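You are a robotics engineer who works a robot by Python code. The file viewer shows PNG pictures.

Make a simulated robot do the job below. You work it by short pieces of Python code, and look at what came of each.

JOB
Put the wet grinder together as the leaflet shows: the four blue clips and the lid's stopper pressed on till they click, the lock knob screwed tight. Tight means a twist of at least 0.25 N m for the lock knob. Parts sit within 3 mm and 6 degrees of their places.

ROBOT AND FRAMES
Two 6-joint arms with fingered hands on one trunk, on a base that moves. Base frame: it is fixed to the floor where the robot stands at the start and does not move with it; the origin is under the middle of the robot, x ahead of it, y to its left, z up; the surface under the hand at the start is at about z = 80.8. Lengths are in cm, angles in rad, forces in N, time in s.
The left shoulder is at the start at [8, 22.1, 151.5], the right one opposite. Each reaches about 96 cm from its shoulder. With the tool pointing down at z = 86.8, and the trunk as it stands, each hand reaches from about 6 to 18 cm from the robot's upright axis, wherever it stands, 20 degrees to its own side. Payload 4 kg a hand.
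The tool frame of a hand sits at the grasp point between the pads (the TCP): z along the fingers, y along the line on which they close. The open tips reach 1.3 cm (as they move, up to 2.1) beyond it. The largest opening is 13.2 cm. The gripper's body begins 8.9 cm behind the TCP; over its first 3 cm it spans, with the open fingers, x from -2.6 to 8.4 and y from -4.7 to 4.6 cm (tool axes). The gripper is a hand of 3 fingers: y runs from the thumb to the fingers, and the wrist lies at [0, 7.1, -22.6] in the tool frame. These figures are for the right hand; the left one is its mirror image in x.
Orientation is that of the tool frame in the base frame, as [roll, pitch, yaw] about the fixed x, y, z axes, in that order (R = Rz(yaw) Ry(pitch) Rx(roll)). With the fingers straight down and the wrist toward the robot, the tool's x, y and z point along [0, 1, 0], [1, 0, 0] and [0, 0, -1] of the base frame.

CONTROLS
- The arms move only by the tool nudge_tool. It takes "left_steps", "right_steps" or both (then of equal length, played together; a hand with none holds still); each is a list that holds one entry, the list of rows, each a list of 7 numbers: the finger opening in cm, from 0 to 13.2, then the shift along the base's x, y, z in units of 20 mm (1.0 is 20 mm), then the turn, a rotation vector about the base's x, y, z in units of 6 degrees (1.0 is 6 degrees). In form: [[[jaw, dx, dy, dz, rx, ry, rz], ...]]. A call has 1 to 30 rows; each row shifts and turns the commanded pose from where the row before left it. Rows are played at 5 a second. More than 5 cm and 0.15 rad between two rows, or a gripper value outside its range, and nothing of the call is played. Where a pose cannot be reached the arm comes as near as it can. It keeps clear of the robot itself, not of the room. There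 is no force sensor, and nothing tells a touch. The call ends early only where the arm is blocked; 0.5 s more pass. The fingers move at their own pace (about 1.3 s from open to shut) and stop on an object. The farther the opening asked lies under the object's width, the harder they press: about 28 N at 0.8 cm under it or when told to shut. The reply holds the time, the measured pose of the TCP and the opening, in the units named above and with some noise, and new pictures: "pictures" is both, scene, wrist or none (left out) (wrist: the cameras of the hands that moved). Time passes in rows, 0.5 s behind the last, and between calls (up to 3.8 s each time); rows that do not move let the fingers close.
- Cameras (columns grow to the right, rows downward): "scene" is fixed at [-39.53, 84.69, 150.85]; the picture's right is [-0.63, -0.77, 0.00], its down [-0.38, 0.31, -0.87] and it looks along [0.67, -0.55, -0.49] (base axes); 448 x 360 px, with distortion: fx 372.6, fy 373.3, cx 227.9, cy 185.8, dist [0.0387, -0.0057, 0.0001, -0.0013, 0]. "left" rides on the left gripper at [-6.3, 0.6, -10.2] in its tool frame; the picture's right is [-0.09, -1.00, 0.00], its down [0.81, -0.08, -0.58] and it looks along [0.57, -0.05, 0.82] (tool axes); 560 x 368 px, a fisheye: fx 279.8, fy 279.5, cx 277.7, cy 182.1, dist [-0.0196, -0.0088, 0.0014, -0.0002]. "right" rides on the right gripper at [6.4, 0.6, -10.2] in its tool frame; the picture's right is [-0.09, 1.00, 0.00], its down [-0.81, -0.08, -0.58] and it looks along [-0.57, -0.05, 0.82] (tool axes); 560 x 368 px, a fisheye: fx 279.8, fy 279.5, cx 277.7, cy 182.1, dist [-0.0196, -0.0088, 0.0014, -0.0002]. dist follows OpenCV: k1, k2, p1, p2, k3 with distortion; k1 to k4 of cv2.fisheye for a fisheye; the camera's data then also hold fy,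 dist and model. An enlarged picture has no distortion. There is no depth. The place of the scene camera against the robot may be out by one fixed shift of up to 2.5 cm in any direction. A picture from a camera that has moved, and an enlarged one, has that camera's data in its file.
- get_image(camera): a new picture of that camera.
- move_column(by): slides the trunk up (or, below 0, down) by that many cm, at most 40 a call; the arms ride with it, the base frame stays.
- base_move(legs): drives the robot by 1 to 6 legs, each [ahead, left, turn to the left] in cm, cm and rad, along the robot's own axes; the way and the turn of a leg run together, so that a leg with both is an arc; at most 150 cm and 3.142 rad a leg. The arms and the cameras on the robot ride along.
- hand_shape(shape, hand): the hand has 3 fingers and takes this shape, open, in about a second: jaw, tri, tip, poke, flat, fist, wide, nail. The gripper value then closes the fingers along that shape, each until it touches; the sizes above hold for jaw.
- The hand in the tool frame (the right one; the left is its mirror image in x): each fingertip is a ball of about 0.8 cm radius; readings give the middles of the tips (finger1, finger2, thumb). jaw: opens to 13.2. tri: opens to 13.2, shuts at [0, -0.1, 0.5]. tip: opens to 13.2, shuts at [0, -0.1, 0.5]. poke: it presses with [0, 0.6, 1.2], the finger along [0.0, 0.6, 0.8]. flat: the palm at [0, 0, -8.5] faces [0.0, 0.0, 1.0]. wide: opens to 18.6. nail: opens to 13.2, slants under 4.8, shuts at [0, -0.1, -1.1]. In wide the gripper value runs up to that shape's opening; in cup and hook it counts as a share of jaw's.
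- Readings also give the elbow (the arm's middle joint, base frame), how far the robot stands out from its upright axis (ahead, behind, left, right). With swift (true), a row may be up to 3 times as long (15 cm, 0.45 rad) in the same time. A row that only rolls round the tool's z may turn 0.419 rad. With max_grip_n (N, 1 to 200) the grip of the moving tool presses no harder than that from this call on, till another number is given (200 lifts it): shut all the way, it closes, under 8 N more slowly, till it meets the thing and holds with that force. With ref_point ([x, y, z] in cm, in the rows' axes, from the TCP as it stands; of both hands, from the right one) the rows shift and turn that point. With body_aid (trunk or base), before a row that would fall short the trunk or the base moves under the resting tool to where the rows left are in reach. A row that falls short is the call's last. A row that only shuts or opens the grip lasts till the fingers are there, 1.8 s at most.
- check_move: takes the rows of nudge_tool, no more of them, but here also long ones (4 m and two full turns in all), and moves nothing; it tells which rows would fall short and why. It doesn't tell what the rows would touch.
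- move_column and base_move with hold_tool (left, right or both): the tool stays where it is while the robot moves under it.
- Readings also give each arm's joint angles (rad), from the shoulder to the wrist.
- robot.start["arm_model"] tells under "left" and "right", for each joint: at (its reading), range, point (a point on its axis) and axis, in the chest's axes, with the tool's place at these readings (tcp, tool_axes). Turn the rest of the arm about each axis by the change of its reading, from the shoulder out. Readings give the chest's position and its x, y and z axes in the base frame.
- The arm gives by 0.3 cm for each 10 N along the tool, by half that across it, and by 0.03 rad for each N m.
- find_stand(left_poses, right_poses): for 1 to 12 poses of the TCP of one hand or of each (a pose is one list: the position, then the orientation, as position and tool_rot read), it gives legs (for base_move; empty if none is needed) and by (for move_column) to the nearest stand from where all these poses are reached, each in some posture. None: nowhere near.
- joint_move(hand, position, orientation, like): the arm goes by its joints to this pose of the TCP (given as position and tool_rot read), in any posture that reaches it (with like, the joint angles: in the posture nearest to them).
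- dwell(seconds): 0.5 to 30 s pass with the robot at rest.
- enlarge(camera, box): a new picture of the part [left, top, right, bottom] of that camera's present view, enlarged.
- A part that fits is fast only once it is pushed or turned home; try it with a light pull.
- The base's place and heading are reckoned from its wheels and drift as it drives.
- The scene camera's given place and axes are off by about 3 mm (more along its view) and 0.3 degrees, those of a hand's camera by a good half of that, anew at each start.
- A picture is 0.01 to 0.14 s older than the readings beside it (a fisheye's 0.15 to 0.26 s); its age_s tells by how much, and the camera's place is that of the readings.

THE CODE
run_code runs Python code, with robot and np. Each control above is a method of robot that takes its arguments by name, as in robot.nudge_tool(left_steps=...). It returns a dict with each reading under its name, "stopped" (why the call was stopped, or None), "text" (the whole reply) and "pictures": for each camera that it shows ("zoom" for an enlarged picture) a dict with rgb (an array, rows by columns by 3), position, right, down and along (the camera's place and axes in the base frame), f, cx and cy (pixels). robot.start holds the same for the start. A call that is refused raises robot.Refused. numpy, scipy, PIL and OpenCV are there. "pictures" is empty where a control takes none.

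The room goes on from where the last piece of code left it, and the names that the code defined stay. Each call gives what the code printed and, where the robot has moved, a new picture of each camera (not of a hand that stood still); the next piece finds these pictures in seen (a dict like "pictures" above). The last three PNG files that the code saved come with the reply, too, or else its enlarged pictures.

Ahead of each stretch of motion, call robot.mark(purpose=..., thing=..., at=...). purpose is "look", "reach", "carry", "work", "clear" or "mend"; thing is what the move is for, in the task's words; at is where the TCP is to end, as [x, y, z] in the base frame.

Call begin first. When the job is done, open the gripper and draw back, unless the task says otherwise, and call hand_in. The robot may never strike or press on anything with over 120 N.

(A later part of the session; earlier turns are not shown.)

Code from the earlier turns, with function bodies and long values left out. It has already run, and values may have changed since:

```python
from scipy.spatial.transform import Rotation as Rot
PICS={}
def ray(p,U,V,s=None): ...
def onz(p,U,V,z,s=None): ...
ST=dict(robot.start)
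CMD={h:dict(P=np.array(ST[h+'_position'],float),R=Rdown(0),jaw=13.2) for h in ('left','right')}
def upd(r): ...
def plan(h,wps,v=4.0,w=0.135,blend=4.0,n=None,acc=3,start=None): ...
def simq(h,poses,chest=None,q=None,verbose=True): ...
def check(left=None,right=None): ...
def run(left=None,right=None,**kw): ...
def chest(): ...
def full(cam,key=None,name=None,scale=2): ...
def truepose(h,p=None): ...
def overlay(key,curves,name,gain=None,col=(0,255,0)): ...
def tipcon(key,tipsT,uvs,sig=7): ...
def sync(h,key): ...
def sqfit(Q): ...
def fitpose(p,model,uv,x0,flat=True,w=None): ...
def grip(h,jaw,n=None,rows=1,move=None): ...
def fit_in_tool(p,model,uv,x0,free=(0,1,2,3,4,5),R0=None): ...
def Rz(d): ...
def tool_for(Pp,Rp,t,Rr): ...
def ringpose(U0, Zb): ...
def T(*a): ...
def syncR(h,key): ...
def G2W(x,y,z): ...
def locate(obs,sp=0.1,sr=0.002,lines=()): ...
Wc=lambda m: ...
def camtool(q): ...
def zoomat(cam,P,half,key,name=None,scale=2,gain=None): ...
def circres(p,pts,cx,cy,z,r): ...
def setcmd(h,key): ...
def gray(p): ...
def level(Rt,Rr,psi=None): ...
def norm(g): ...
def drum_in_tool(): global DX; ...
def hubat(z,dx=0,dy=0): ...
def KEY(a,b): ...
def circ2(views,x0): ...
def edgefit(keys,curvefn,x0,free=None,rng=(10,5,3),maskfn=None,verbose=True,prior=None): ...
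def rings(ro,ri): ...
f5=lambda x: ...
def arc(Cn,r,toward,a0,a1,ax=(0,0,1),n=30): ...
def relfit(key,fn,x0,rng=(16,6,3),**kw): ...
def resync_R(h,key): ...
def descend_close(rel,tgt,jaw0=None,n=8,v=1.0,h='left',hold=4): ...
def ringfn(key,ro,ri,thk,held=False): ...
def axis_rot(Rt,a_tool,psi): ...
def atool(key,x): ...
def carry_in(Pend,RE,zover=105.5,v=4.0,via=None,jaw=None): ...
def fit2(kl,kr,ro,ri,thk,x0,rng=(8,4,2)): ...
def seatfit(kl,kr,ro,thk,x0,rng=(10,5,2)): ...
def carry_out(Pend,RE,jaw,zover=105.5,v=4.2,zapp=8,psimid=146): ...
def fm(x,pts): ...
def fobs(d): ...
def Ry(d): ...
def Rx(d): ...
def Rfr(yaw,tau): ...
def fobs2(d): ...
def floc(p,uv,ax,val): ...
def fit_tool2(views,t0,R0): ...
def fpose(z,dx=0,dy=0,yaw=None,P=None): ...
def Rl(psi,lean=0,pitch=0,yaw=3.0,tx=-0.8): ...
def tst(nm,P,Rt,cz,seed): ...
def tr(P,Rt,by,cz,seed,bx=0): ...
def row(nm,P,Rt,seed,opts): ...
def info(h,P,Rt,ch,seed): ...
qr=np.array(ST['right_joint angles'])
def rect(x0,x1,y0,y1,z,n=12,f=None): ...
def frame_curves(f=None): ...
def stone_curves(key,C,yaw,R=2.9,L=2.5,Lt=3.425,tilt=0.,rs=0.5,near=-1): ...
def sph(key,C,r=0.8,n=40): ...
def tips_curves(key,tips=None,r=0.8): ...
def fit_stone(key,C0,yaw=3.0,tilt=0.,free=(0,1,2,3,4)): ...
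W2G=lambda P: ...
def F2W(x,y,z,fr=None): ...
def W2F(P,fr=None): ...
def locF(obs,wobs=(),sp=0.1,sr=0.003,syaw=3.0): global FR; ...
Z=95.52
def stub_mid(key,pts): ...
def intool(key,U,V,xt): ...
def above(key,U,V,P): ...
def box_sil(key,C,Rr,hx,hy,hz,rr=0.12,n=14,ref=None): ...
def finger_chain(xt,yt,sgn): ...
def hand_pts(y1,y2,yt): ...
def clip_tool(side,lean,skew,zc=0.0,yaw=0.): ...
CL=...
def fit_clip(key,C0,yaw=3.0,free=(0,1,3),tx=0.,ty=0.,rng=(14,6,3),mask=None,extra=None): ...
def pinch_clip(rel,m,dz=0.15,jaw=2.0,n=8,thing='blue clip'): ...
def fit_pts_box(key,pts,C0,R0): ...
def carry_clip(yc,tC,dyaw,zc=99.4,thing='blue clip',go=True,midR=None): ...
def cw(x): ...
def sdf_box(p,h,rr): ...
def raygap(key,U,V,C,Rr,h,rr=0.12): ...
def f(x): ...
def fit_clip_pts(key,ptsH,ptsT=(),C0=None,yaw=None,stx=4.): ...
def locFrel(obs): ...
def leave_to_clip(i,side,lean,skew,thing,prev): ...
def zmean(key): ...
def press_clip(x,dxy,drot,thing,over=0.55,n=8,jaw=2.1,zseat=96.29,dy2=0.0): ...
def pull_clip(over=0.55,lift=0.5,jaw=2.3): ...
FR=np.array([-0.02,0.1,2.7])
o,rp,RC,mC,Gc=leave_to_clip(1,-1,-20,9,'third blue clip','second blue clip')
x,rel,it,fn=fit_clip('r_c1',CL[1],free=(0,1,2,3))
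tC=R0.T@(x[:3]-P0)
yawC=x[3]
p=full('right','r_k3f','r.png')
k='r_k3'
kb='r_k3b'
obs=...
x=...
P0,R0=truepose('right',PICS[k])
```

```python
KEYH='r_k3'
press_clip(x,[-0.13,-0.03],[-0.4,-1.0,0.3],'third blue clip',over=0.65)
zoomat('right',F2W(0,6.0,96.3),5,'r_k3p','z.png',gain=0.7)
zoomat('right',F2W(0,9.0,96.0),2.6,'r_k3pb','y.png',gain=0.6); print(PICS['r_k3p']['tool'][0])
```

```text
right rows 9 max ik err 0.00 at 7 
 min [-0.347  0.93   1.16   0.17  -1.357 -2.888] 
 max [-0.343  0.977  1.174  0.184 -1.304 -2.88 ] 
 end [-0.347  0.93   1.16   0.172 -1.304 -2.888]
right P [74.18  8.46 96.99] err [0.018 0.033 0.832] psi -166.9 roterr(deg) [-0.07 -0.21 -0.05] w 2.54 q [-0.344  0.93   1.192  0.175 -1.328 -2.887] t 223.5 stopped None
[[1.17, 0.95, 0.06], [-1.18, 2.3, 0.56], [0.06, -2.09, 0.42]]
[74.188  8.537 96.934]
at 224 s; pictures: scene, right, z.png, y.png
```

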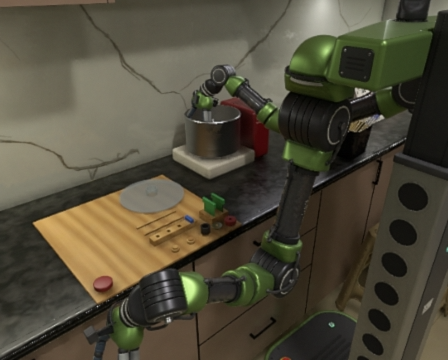

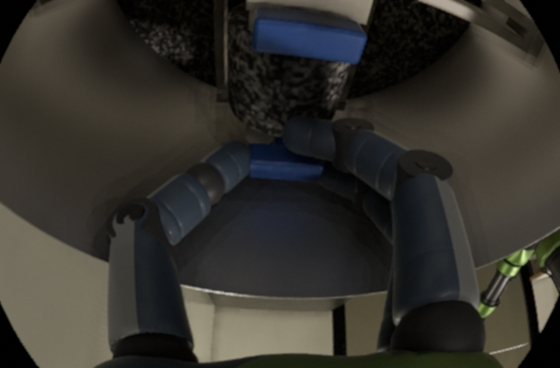

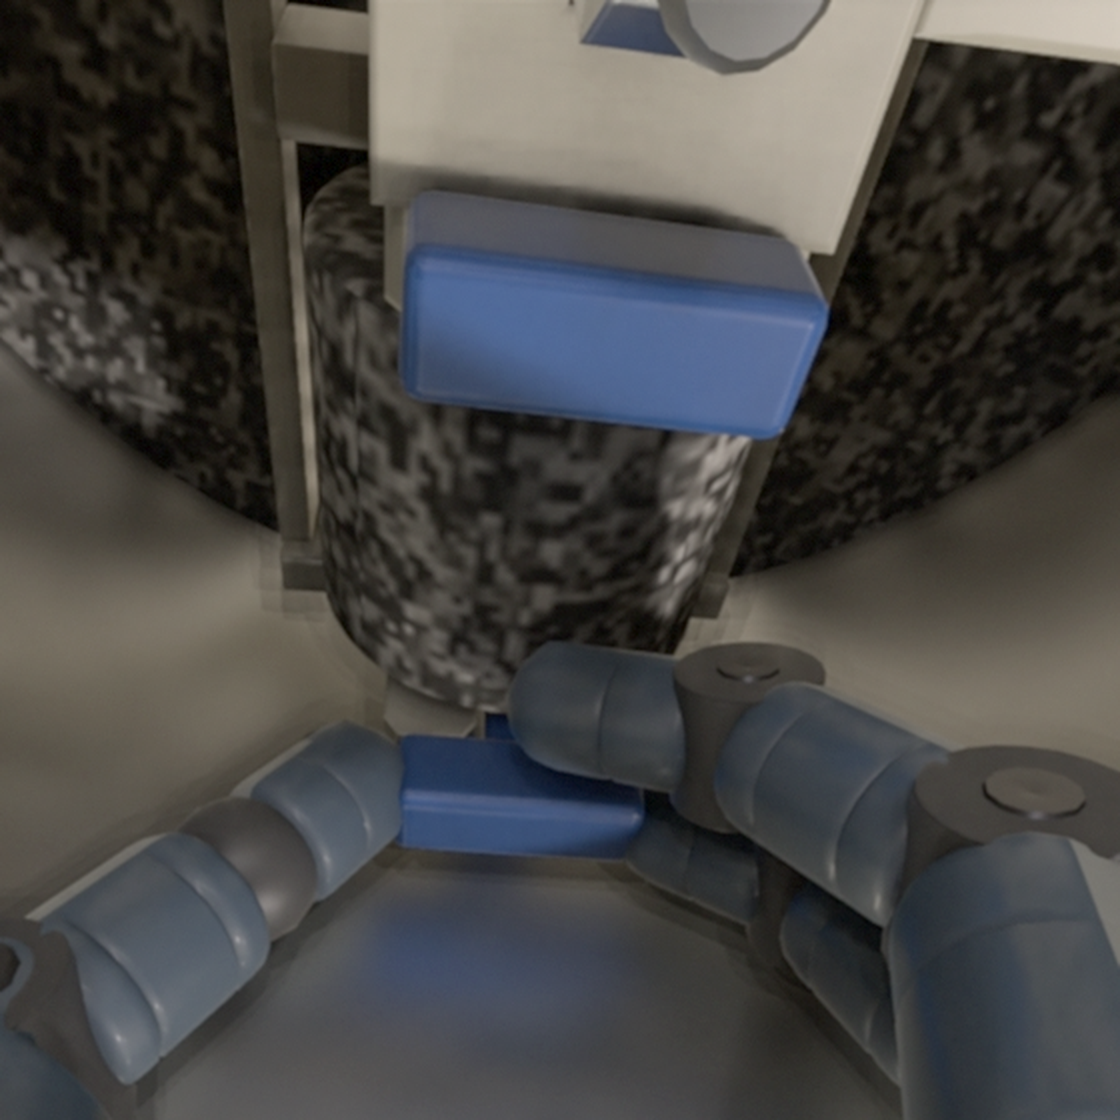

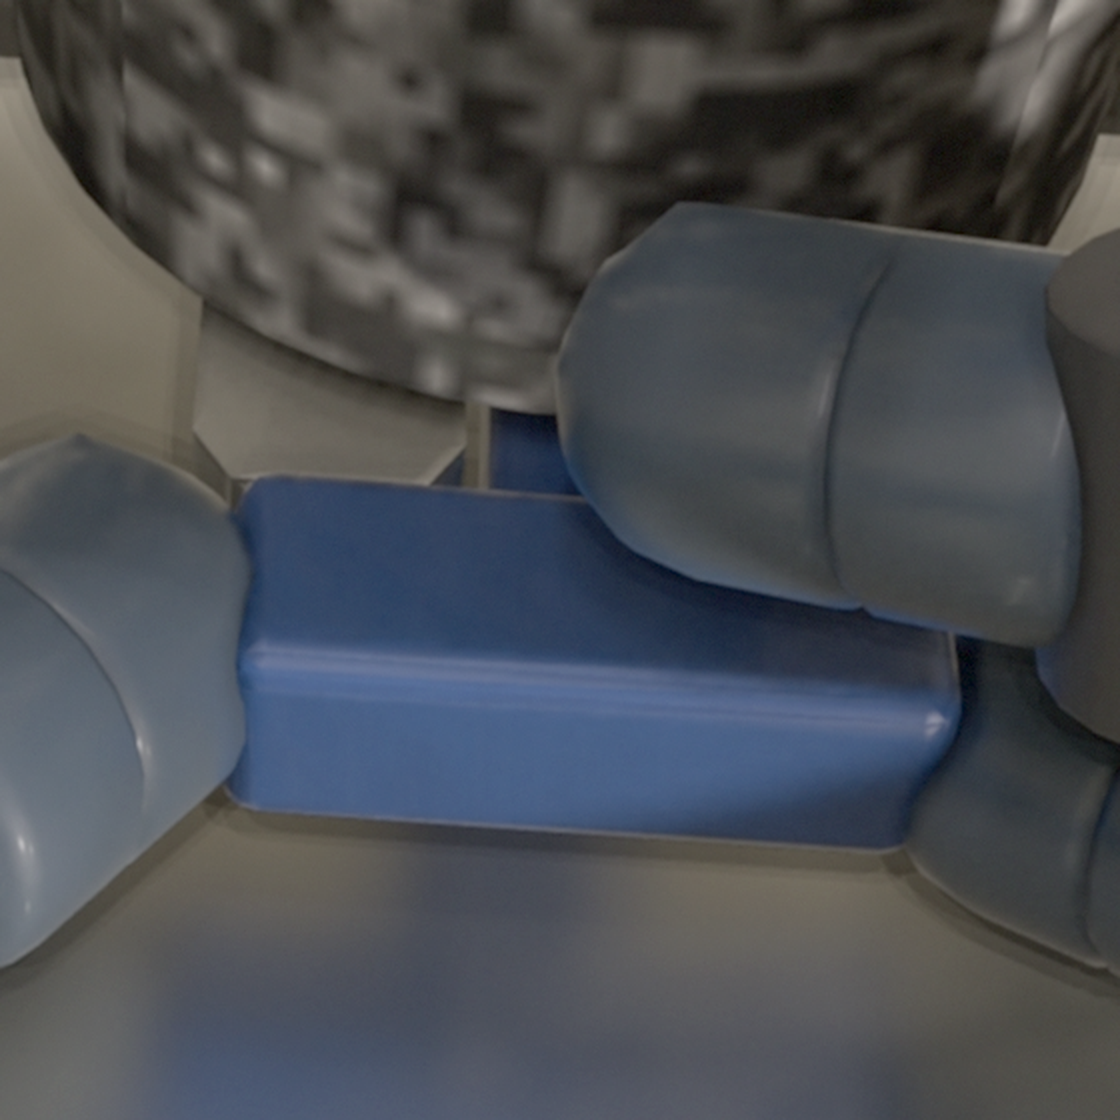

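```python
def ony(key,U,V,y):
    o,d=ray(PICS[key],U,V); o=W2F(o); d=Rz(-FR[2])@d; return o+d*(y-o[1])/d[1]
ca,cb=ony('r_k3b',240,212,8.72),ony('r_k3b',462,235,8.72); print(ca,cb)
k='r_k3p'; kb='r_k3pb'
obs=[(k,(2.03,2.26,Z),371,205),(k,(-2.03,2.26,Z),832,254),(k,(-2.03,0.8,Z),915,38),(kb,tuple(ca),191,430),(kb,tuple(cb),467,443),(kb,(1.72,8.72,Z),230,477)]
locF(obs)
print('seated clip 1:'); fit_clip_pts(k,[(450,192),(770,236),(440,403),(750,437),(403,290),(402,380),(827,320),(795,405),(815,280),(406,220)],C0=F2W(0,2.7,96.2))
x=fit_clip_pts(kb,[(300,476),(570,495),(270,812),(870,850),(226,780),(955,650),(960,705),(910,825),(240,500)],stx=5)
```

```text
[ 1.909  8.72  95.252] [ 0.585  8.72  95.26 ]
stop [ 0.14 -0.11 -0.11] [-0.    0.03  0.  ] frame [-0.023  0.018  2.63 ] res [-0.01 -0.04  0.01  0.02 -0.03  0.    0.03 -0.01 -0.    0.05  0.   -0.03]
seated clip 1:
res [ 0.01  0.   -0.    0.    0.01 -0.02 -0.01  0.01 -0.01  0.01]
TCP [74.33  8.43 96.82] in tool [ 5.46  1.36 -1.46] F [-0.02  2.63 96.37] yaw,tx,ty [ 0.8 -1.4 -3.5] tongue tip [ 0.14  2.56 93.76]
res [-0.    0.   -0.    0.01 -0.01  0.01 -0.   -0.01  0.01]
TCP [74.33  8.43 96.82] in tool [-0.45  0.21  0.68] F [-0.04  9.01 96.31] yaw,tx,ty [-0.2 -1.9 -3.4] tongue tip [ 0.11  8.92 93.69]
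at 224 s; pictures: none, as the robot has not moved
```

```python
pull_clip(over=0.75,lift=0.55)
zoomat('right',F2W(0,6.0,96.3),5,'r_k3r','z.png',gain=0.7)
zoomat('right',F2W(0,9.0,96.0),2.6,'r_k3rb','y.png',gain=0.6); print(PICS['r_k3r']['tool'][0])
```

```text
right P [73.97  8.28 97.41] err [-0.192 -0.147 -0.048] psi -166.7 roterr(deg) [-0.02  0.3   0.12] w 2.71 q [-0.342  0.935  1.203  0.176 -1.351 -2.883] t 225.0 stopped None
[[1.25, 1.81, 0.54], [-1.14, 2.31, 0.6], [0.0, -2.23, 0.38]]
[74.101  8.396 97.424]
at 225 s; pictures: scene, right, z.png, y.png
```

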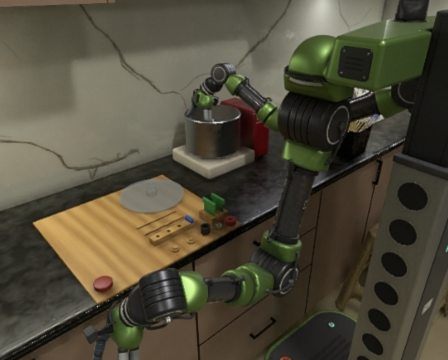

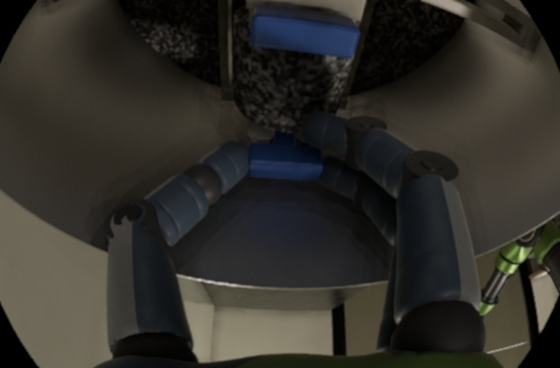

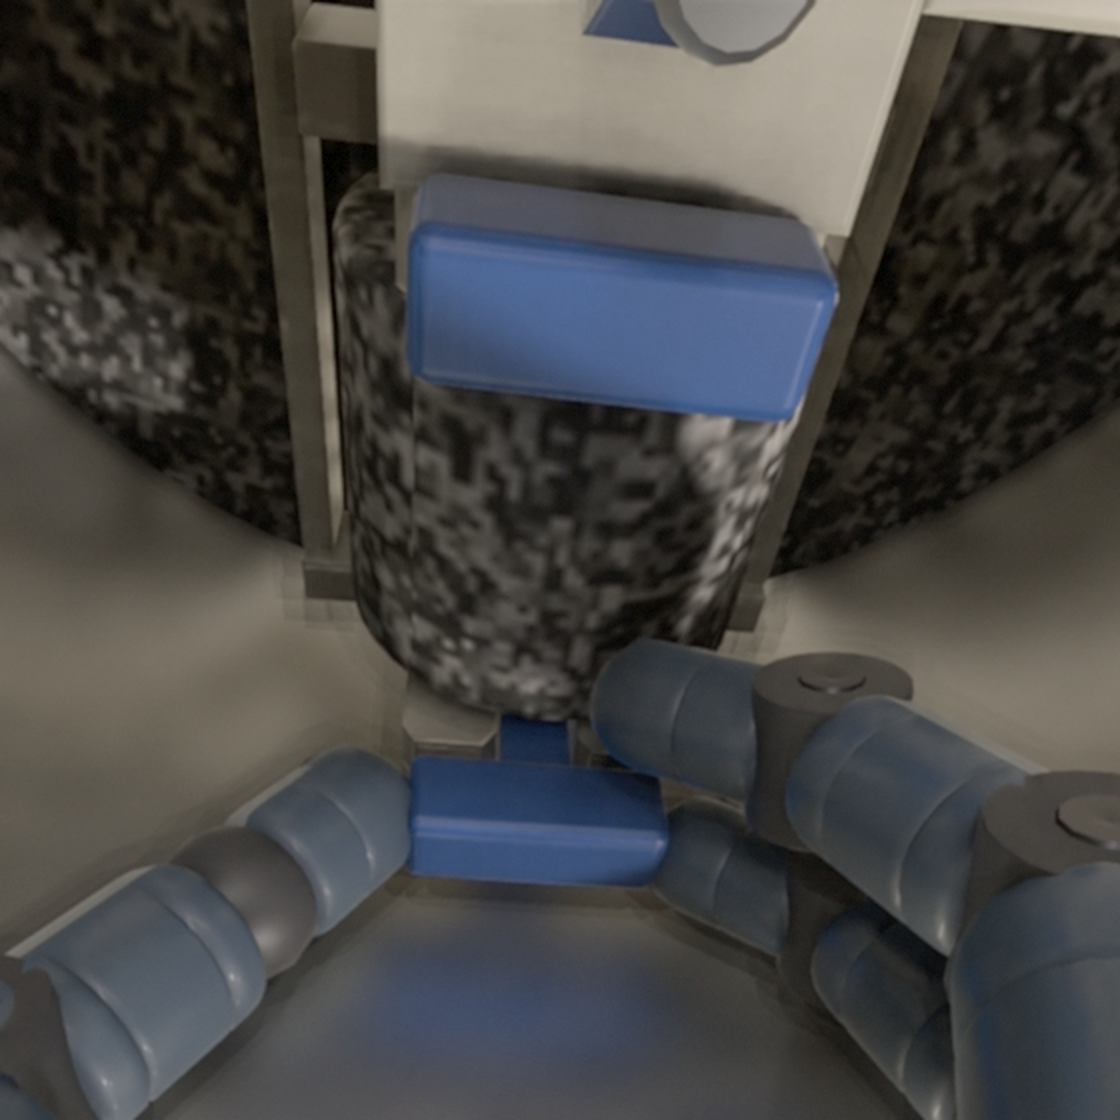

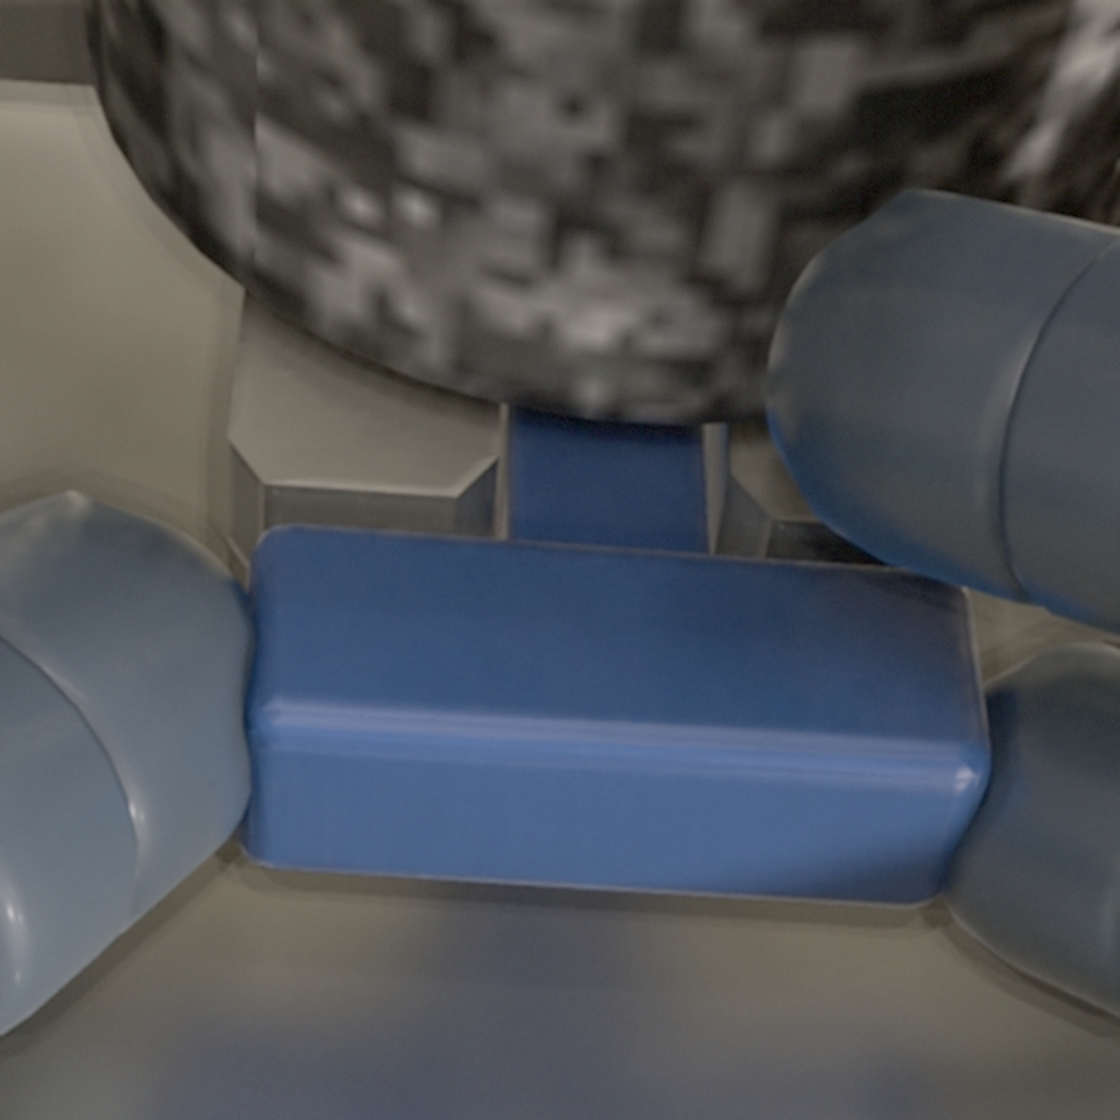

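```python
k='r_k3r'; kb='r_k3rb'
obs=[(k,(2.03,2.26,Z),380,189),(k,(-2.03,2.26,Z),848,236),(k,(-2.03,0.8,Z),922,15),(kb,tuple(ca),229,441),(kb,tuple(cb),497,458),(kb,(1.72,8.72,Z),264,485),(kb,(0.77,8.72,Z),457,497),(kb,(-0.77,8.72,Z),773,519)]
locF(obs)
x=fit_clip_pts(kb,[(310,525),(880,566),(290,871),(900,906),(241,835),(972,620),(989,750),(955,850),(943,890),(253,555)],[(510,420),(509,530),(703,440),(708,545)],stx=8)
P0,R0=truepose('right',PICS[k]); print([W2F(P0+R0@t).round(2) for t in PICS[k]['tips']])
```

```text
stop [ 0.13 -0.05 -0.15] [-0.17 -0.04 -0.01] frame [-0.02   0.007  3.63 ] res [-0.02  0.01  0.01  0.01 -0.01 -0.   -0.   -0.01  0.01  0.01 -0.01 -0.02  0.01 -0.01  0.   -0.  ]
res [ 0.01 -0.    0.01  0.   -0.01  0.01  0.02 -0.01 -0.01  0.01 -0.   -0.02 -0.01 -0.01]
TCP [74.23  8.33 97.24] in tool [-0.46  0.19  0.77] F [ 0.03  8.97 96.65] yaw,tx,ty [4.1 4.  0.1] tongue tip [ 0.02  9.16 94.04]
[array([-1.27,  7.03, 96.25]), array([-2.18,  9.19, 96.93]), array([ 2.49,  8.82, 96.99])]
at 225 s; pictures: none, as the robot has not moved
```

```python
c=CMD['right']; P=c['P'].copy(); Rt=c['R']; t=R0.T@(x[:3]-P0)
Rn=Rx(-1.5)@Rz(-0.4)@Rt; d=Rt@t-Rn@t+Rz(FR[2])@np.array([-0.02,0.07,0])
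seat=P+d+[0,0,96.27-96.65-0.04]
rp=plan('right',[(P+[0,0,1.75],None,2.2)],v=0.7,acc=2)
rp+=plan('right',[(P+d+[0,0,0.9],Rn,None),(seat+[0,0,0.2],None,None)],v=0.6,acc=2,blend=0.3,start=dict(P=rp[-1][0],R=Rt,jaw=2.2))
robot.mark(purpose='work',thing='third blue clip',at=seat.tolist())
run(right=rp,max_grip_n=6); print(ST['right_fingertips'])
sx=np.array([0.15,0.01,0])
rp=[(seat+[0,0,0.2]+sx*0.5,Rn,1.8),(seat+[0,0,0.1]+sx,Rn,1.8)]+[(seat+sx-[0,0,dz],Rn,1.8) for dz in (0.2,0.5,0.85,0.85)]
run(right=rp,max_grip_n=20); print(ST['right_fingertips'])
zoomat('right',F2W(0,6.0,96.3),5,'r_k3s','z.png',gain=0.7)
zoomat('right',F2W(0,9.0,96.0),2.6,'r_k3sb','y.png',gain=0.6); print(PICS['r_k3s']['tool'][0])
```

```text
right P [74.02  8.54 97.22] err [-0.114  0.031 -0.034] psi -167.2 roterr(deg) [ 0.01  0.06 -0.08] w 2.56 q [-0.354  0.941  1.196  0.143 -1.353 -2.88 ] t 227.2 stopped None
[[1.18, 1.53, 0.42], [-1.24, 2.44, 0.4], [-0.01, -2.06, 0.43]]
right P [74.36  8.62 96.51] err [0.076 0.101 0.306] psi -167.1 roterr(deg) [ 0.09 -0.04  0.  ] w 2.29 q [-0.353  0.939  1.175  0.145 -1.33  -2.883] t 229.0 stopped None
[[1.1, 0.28, -0.13], [-1.14, 2.46, 0.58], [0.02, -1.87, 0.33]]
[74.397  8.688 96.49 ]
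at 229 s; pictures: scene, right, z.png, y.png
```

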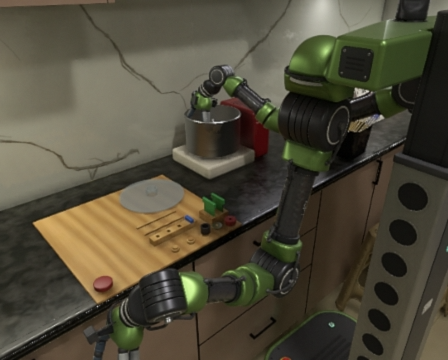

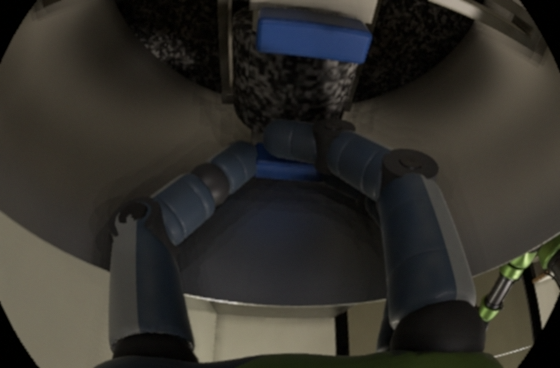

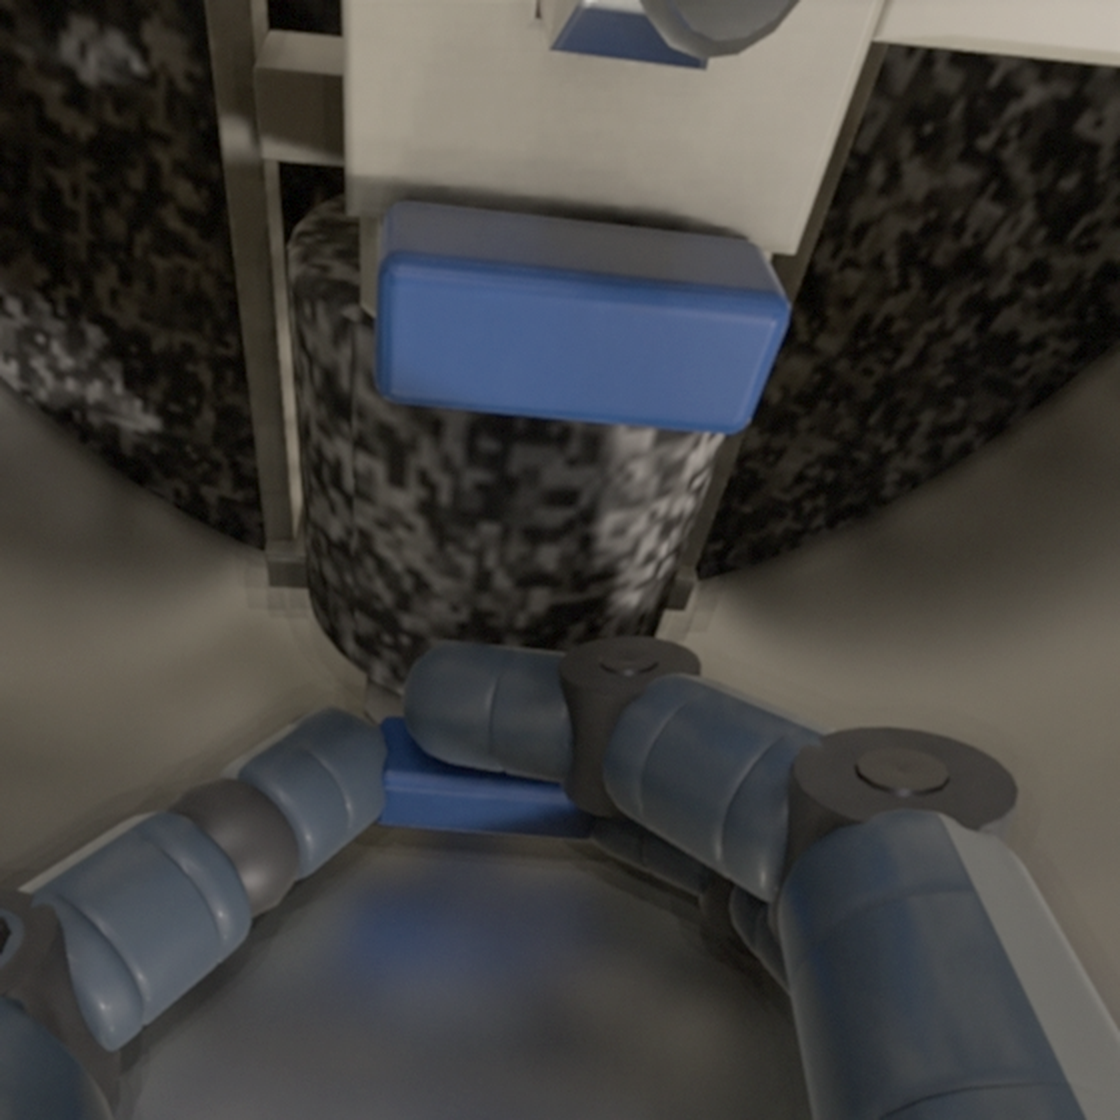

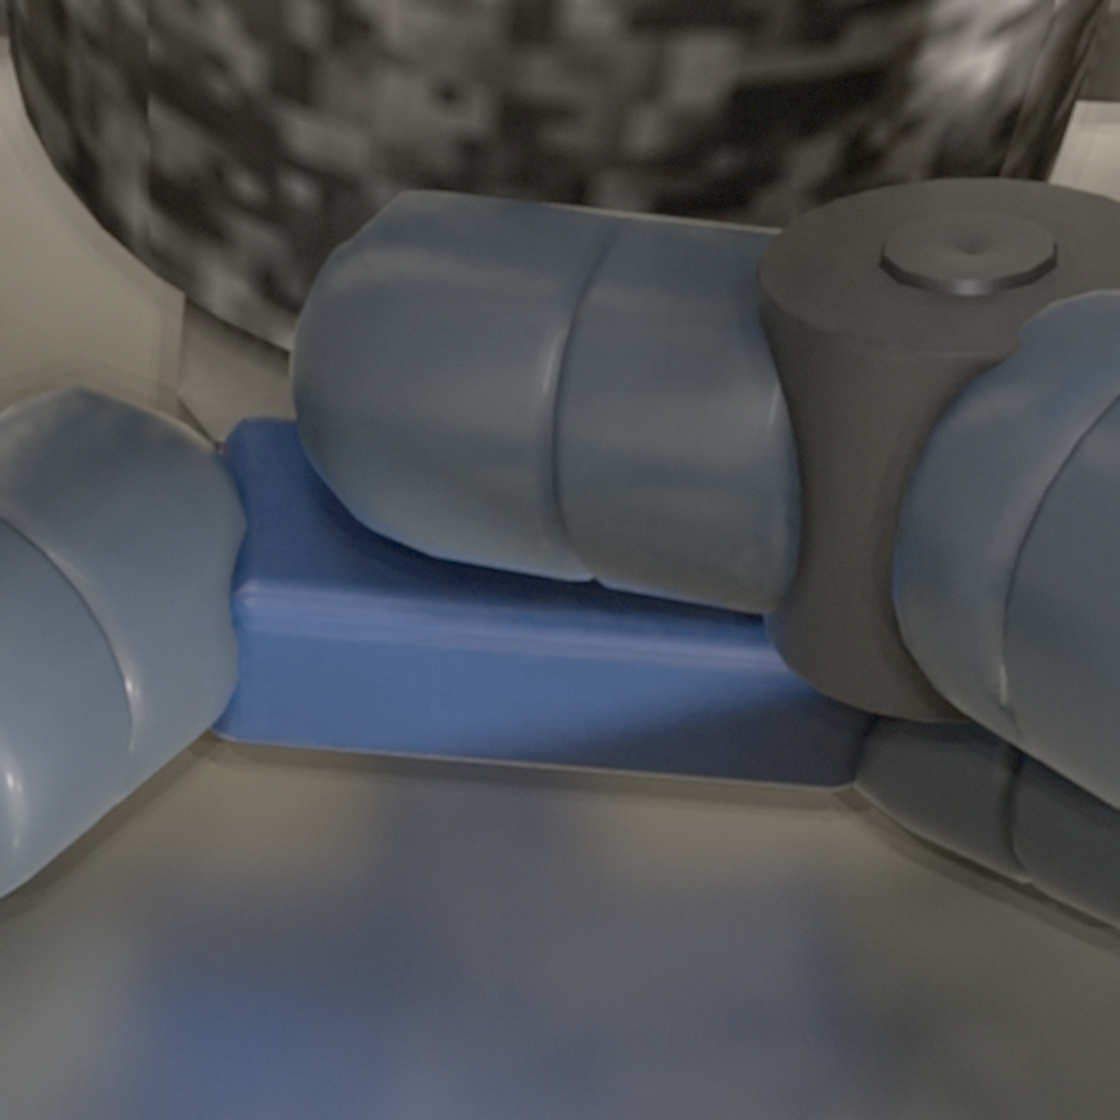

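```python
c=CMD['right']; P=c['P'].copy(); Rt=c['R']
robot.mark(purpose='work',thing='third blue clip',at=(P-[0,0,0.45]).tolist())
run(right=[(P-[0,0,dz],Rt,1.8) for dz in (0.22,0.45)],max_grip_n=20); print(ST['right_fingertips'])
zoomat('right',F2W(0,9.0,96.0),2.6,'r_k3tb','x.png',gain=0.6); print(PICS['r_k3tb']['tool'][0])
P=CMD['right']['P'].copy()
rp=[(P+[-0.15*min(1,dz/0.8),0,dz],Rt,2.3) for dz in (0.45,0.9,1.2,1.45,1.7)]
run(right=rp,max_grip_n=3); print(ST['right_fingertips'])
zoomat('right',F2W(0,6.0,96.3),5,'r_k3u','z.png',gain=0.7)
zoomat('right',F2W(0,9.0,96.0),2.6,'r_k3ub','y.png',gain=0.6); print(PICS['r_k3u']['tool'][0])
```

```text
right P [74.32  8.6  96.43] err [0.036 0.081 0.676] psi -167.3 roterr(deg) [ 0.07 -0.21 -0.11] w 2.28 q [-0.354  0.937  1.173  0.143 -1.323 -2.883] t 230.1 stopped None
[[1.14, 0.08, -0.16], [-1.22, 2.56, 0.49], [0.02, -1.92, 0.31]]
[74.402  8.556 96.558]
right P [74.09  8.48 97.32] err [-0.044 -0.039 -0.134] psi -167.1 roterr(deg) [-0.19  0.12  0.01] w 2.44 q [-0.354  0.942  1.194  0.141 -1.354 -2.882] t 231.7 stopped None
[[1.14, 0.08, -0.16], [-1.17, 2.64, 0.68], [0.02, -1.92, 0.31]]
[74.164  8.471 97.324]
at 232 s; pictures: scene, right, x.png, z.png, y.png
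```

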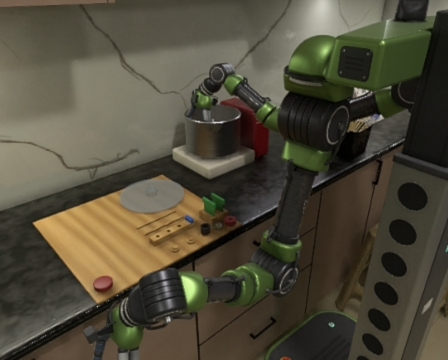

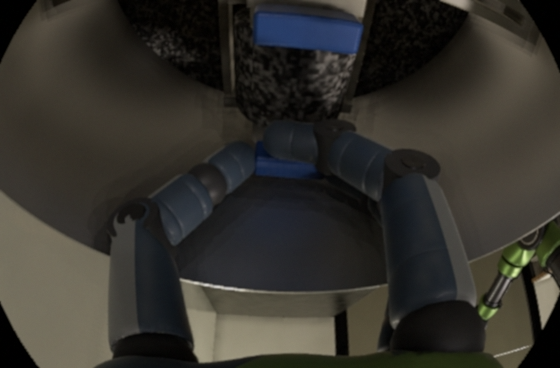

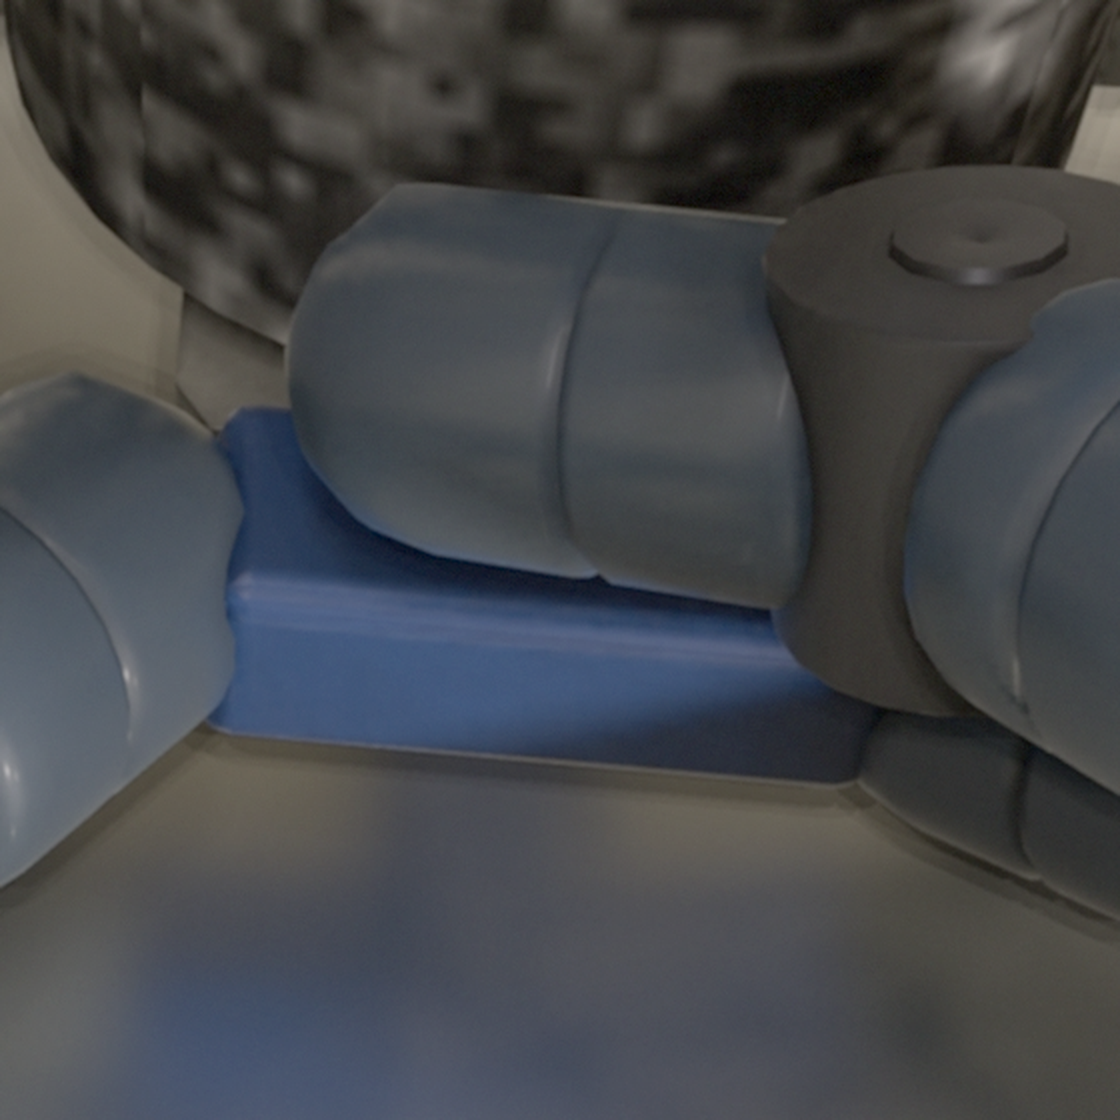

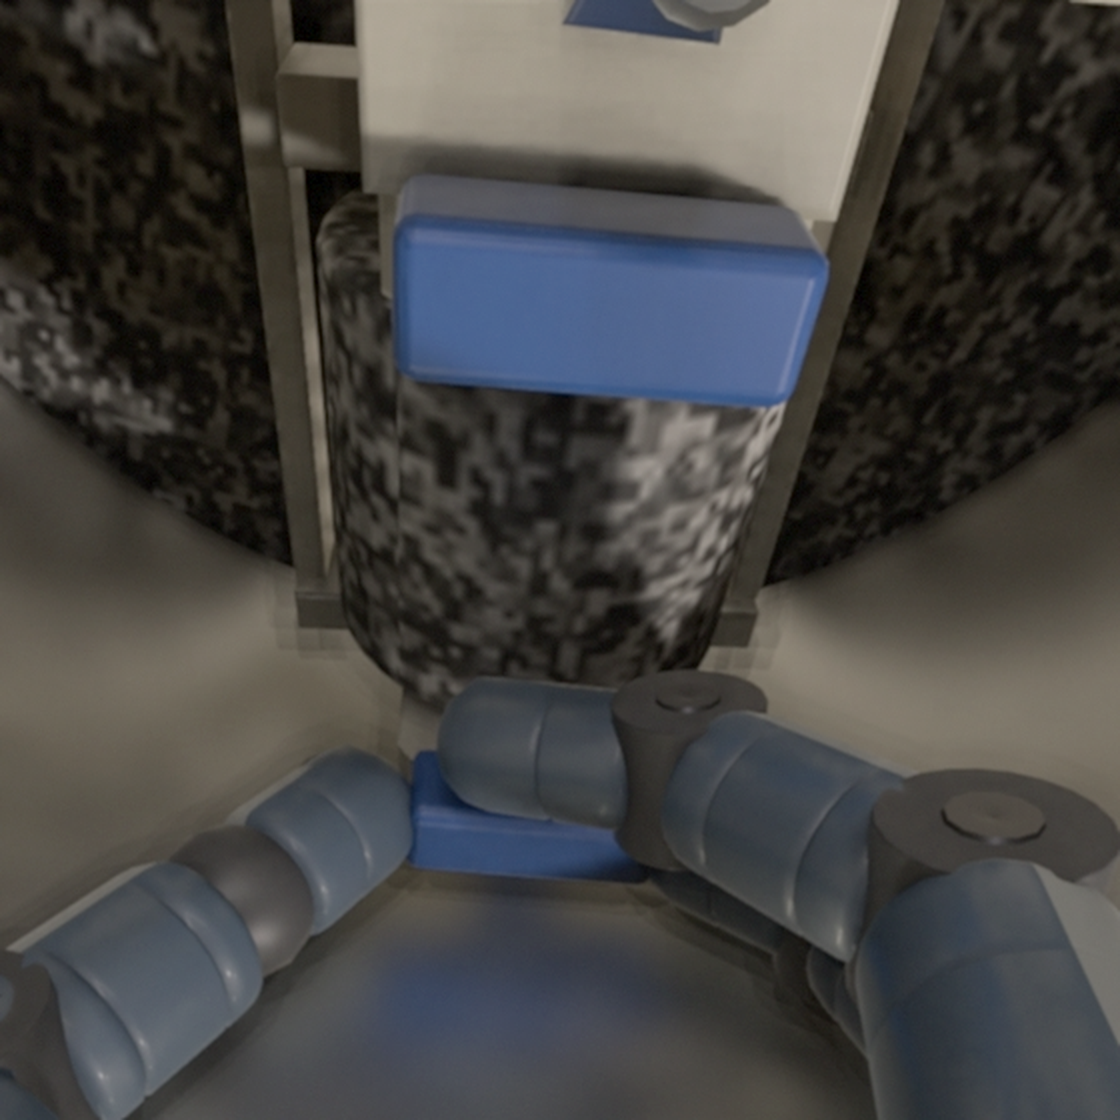

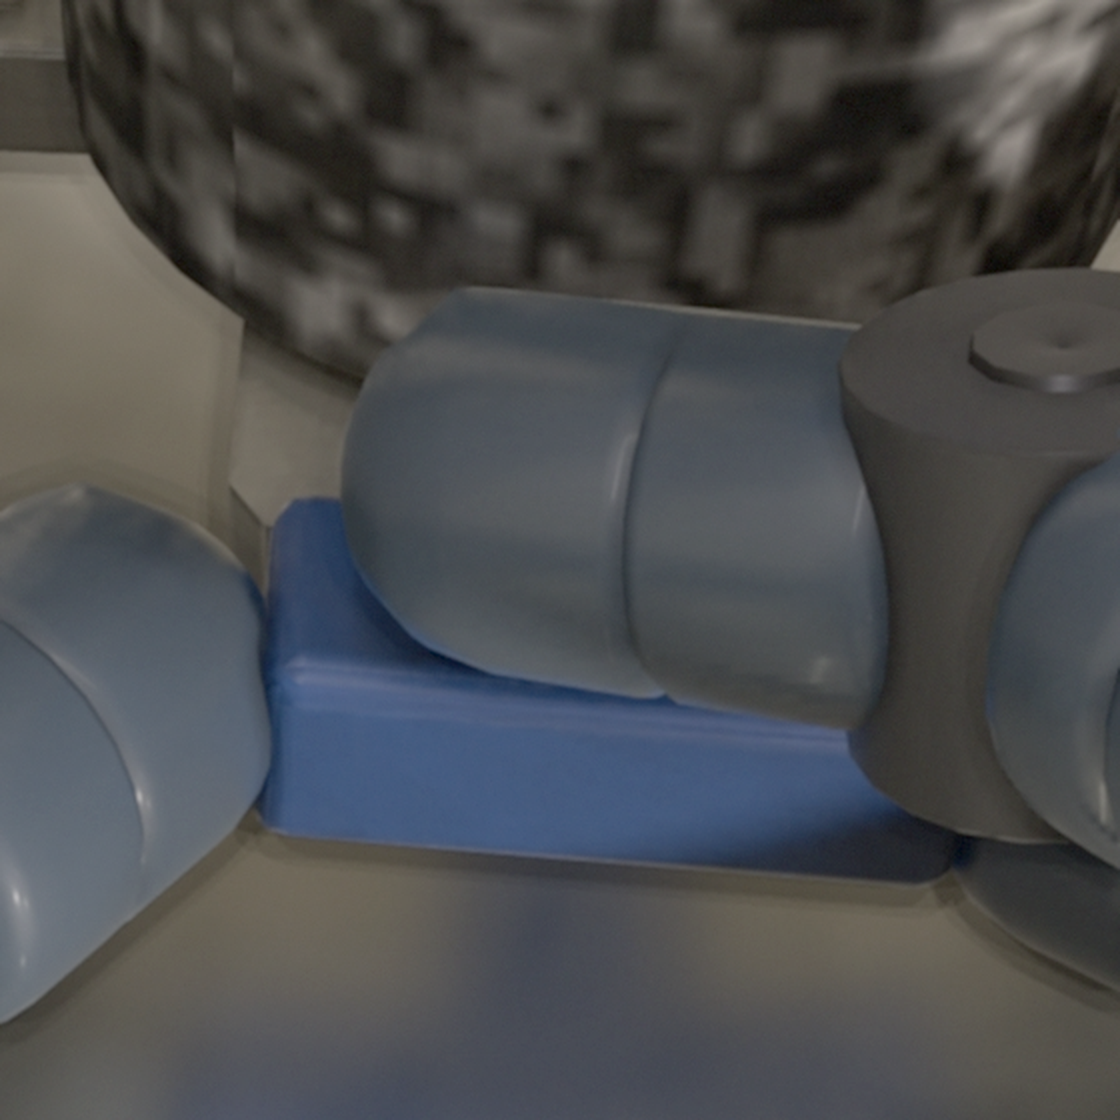

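```python
FR=np.array([0.0,0.05,2.5])
for lean,skew in ((16.5,8.5),(17,8.5),(17.5,8.5),(18,8)):
    Rc,m=clip_tool(1,lean,skew,yaw=3.0); s=''
    for nm,P in (('pick',CL[4]+[0,0,0.3]),('hover',F2W(0,-8.9,99.5)),('seat',F2W(0,-9.1,96.5))):
        q,e,pts=info('right',P-Rc@m,Rc if nm=='pick' else Rz(-0.5)@Rc,chest(),qr); s+=' | %s e%.2f el%.2f j6 %.3f'%(nm,e,q[3],q[6])
    Rt,m=clip_tool(1,lean,skew); P=np.array([0,-9.05,96.55])-Rt@m; w=[]
    for op in (0,0.5):
        w.append(min((10.82-np.hypot(*(P+Rt@p)[:2])-r) for f,t,p,r in hand_pts(2.3+op,2.3+op,2.2+op) if (P+Rt@p)[2]<102.3))
    print(lean,skew,s,np.round(w,2))
```

```text
16.5 8.5  | pick e0.00 el0.46 j6 -1.973 | hover e0.00 el1.21 j6 -2.958 | seat e0.00 el1.21 j6 -2.936 [0.25 0.14]
17 8.5  | pick e0.00 el0.42 j6 -1.961 | hover e0.00 el1.21 j6 -2.960 | seat e0.00 el1.21 j6 -2.937 [0.29 0.18]
17.5 8.5  | pick e0.00 el0.36 j6 -1.945 | hover e0.00 el1.21 j6 -2.961 | seat e0.00 el1.20 j6 -2.939 [0.32 0.21]
18 8  | pick e0.00 el0.33 j6 -1.940 | hover e0.00 el1.21 j6 -2.971 | seat e0.00 el1.21 j6 -2.948 [0.32 0.22]
at 232 s; pictures: none, as the robot has not moved
```

```python
c=CMD['right']; P=c['P'].copy(); Rt=c['R']
robot.mark(purpose='clear',thing='third blue clip',at=(P+[0,-0.8,5]).tolist())
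run(right=[(P-[0,0,0.3],Rt,2.3),(P-[0,0,0.6],Rt,2.3),(P-[0,0,0.6],Rt,3.9),(P-[0,0,0.6],Rt,3.9)]); print(ST['right_fingertips'])
CMD['right']['jaw']=3.9
c=CMD['right']; RC,mC=clip_tool(1,17,8.5,yaw=3.0)
Gc=CL[4]+[0,0,0.28]-RC@mC; Hc=Gc+[0,-0.2,3.2]; P=c['P']
wps=[(P+[0,-0.7,5.5],None,None),(P+[-3.5,0.5,8.8],None,None),([59,20,103],Rot.from_matrix([c['R'],RC]).mean(weights=[0.6,0.4]).as_matrix(),None),(Hc+[2.5,-2.5,5.5],RC,4.3),(Hc,None,None)]
rp=plan('right',wps,v=4.2,blend=3.0); simq('right',rp+[(Gc,RC,0)]); A=np.array([x[0] for x in rp]); print(A.round(1)); check(right=rp+[(Gc,RC,4.3)])
```

```text
right P [74.09  8.3  96.74] err [-0.044 -0.219 -0.114] psi -167.3 roterr(deg) [ 0.06  0.07 -0.14] w 4.15 q [-0.354  0.934  1.192  0.143 -1.344 -2.88 ] t 233.6 stopped None
[[1.18, 2.84, 0.55], [-1.25, 2.9, 0.51], [0.01, -3.05, 0.43]]
right rows 17 max ik err 0.00 at 16 
 min [-1.187  0.926  0.408 -0.804 -1.771 -2.88 ] 
 max [-0.352  1.139  1.436  0.142 -1.351 -1.958] 
 end [-1.187  1.139  0.408 -0.79  -1.571 -1.958]
[[ 74.1   8.4  98.2]
 [ 74.1   8.1 100.7]
 [ 72.5   8.4 103.9]
 [ 69.7  10.  105.3]
 [ 66.9  12.6 104.8]
 [ 64.1  15.2 104.2]
 [ 61.2  17.9 103.5]
 [ 58.5  20.4 102.5]
 [ 55.7  22.7 100.9]
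 [ 53.   25.   99.2]
 [ 50.3  27.2  97.5]
 [ 47.6  29.5  95.7]
 [ 45.   31.7  93.9]
 [ 43.   33.5  91.2]
 [ 42.   34.5  89. ]
 [ 41.5  35.   87.9]]
every row is in reach
right fingertips at the last pose, as now bent (base frame): [[38.6, 34.1, 84.3], [38.8, 36.4, 83.7], [44.5, 34.8, 84.4]]
at 234 s; pictures: scene, right
```

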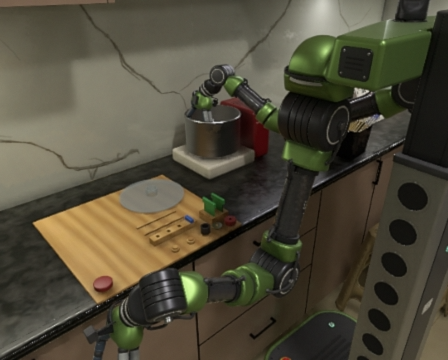

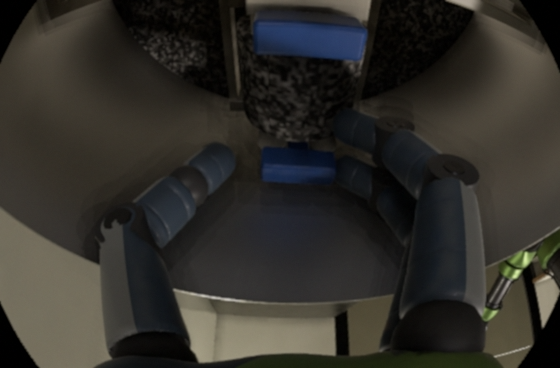

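```python
zoomat('right',F2W(0,9.0,96.0),3.2,'r_k3vb','x.png',gain=0.6)
robot.mark(purpose='reach',thing='fourth blue clip',at=Gc.tolist()); run(right=rp); print(ST['right_fingertips'])
zoomat('right',CL[4]+[0,0,0.5],4.0,'r_c4',None)
x,rel,it,fn=fit_clip('r_c4',CL[4],free=(0,1,2,3))
overlay('r_c4',fn(x),'y.png',gain=0.8)
print(PICS['r_c4']['tool'][0],PICS['r_c4']['read'][0],CMD['right']['P'])
```

```text
right P [41.31 35.11 87.74] err [-0.191  0.073 -0.165] psi 174.7 roterr(deg) [-0.13  0.21 -0.2 ] w 4.3 q [-1.189  1.077  0.637 -0.798 -1.688 -2.072] t 237.3 stopped None
[[1.26, 2.99, 0.5], [-1.25, 2.9, 0.51], [0.01, -3.05, 0.43]]
edgefit [41.336 34.625 84.094  3.66   0.     0.     1.665  0.565  0.635] inl 0.80 n 56
rel [-0.016 -0.534 -3.626] in tool [-0.544  0.14   3.622]
[41.352 35.159 87.72 ] [41.31 35.11 87.74] [41.501 35.037 87.905]
at 237 s; pictures: scene, right, x.png, y.png
```

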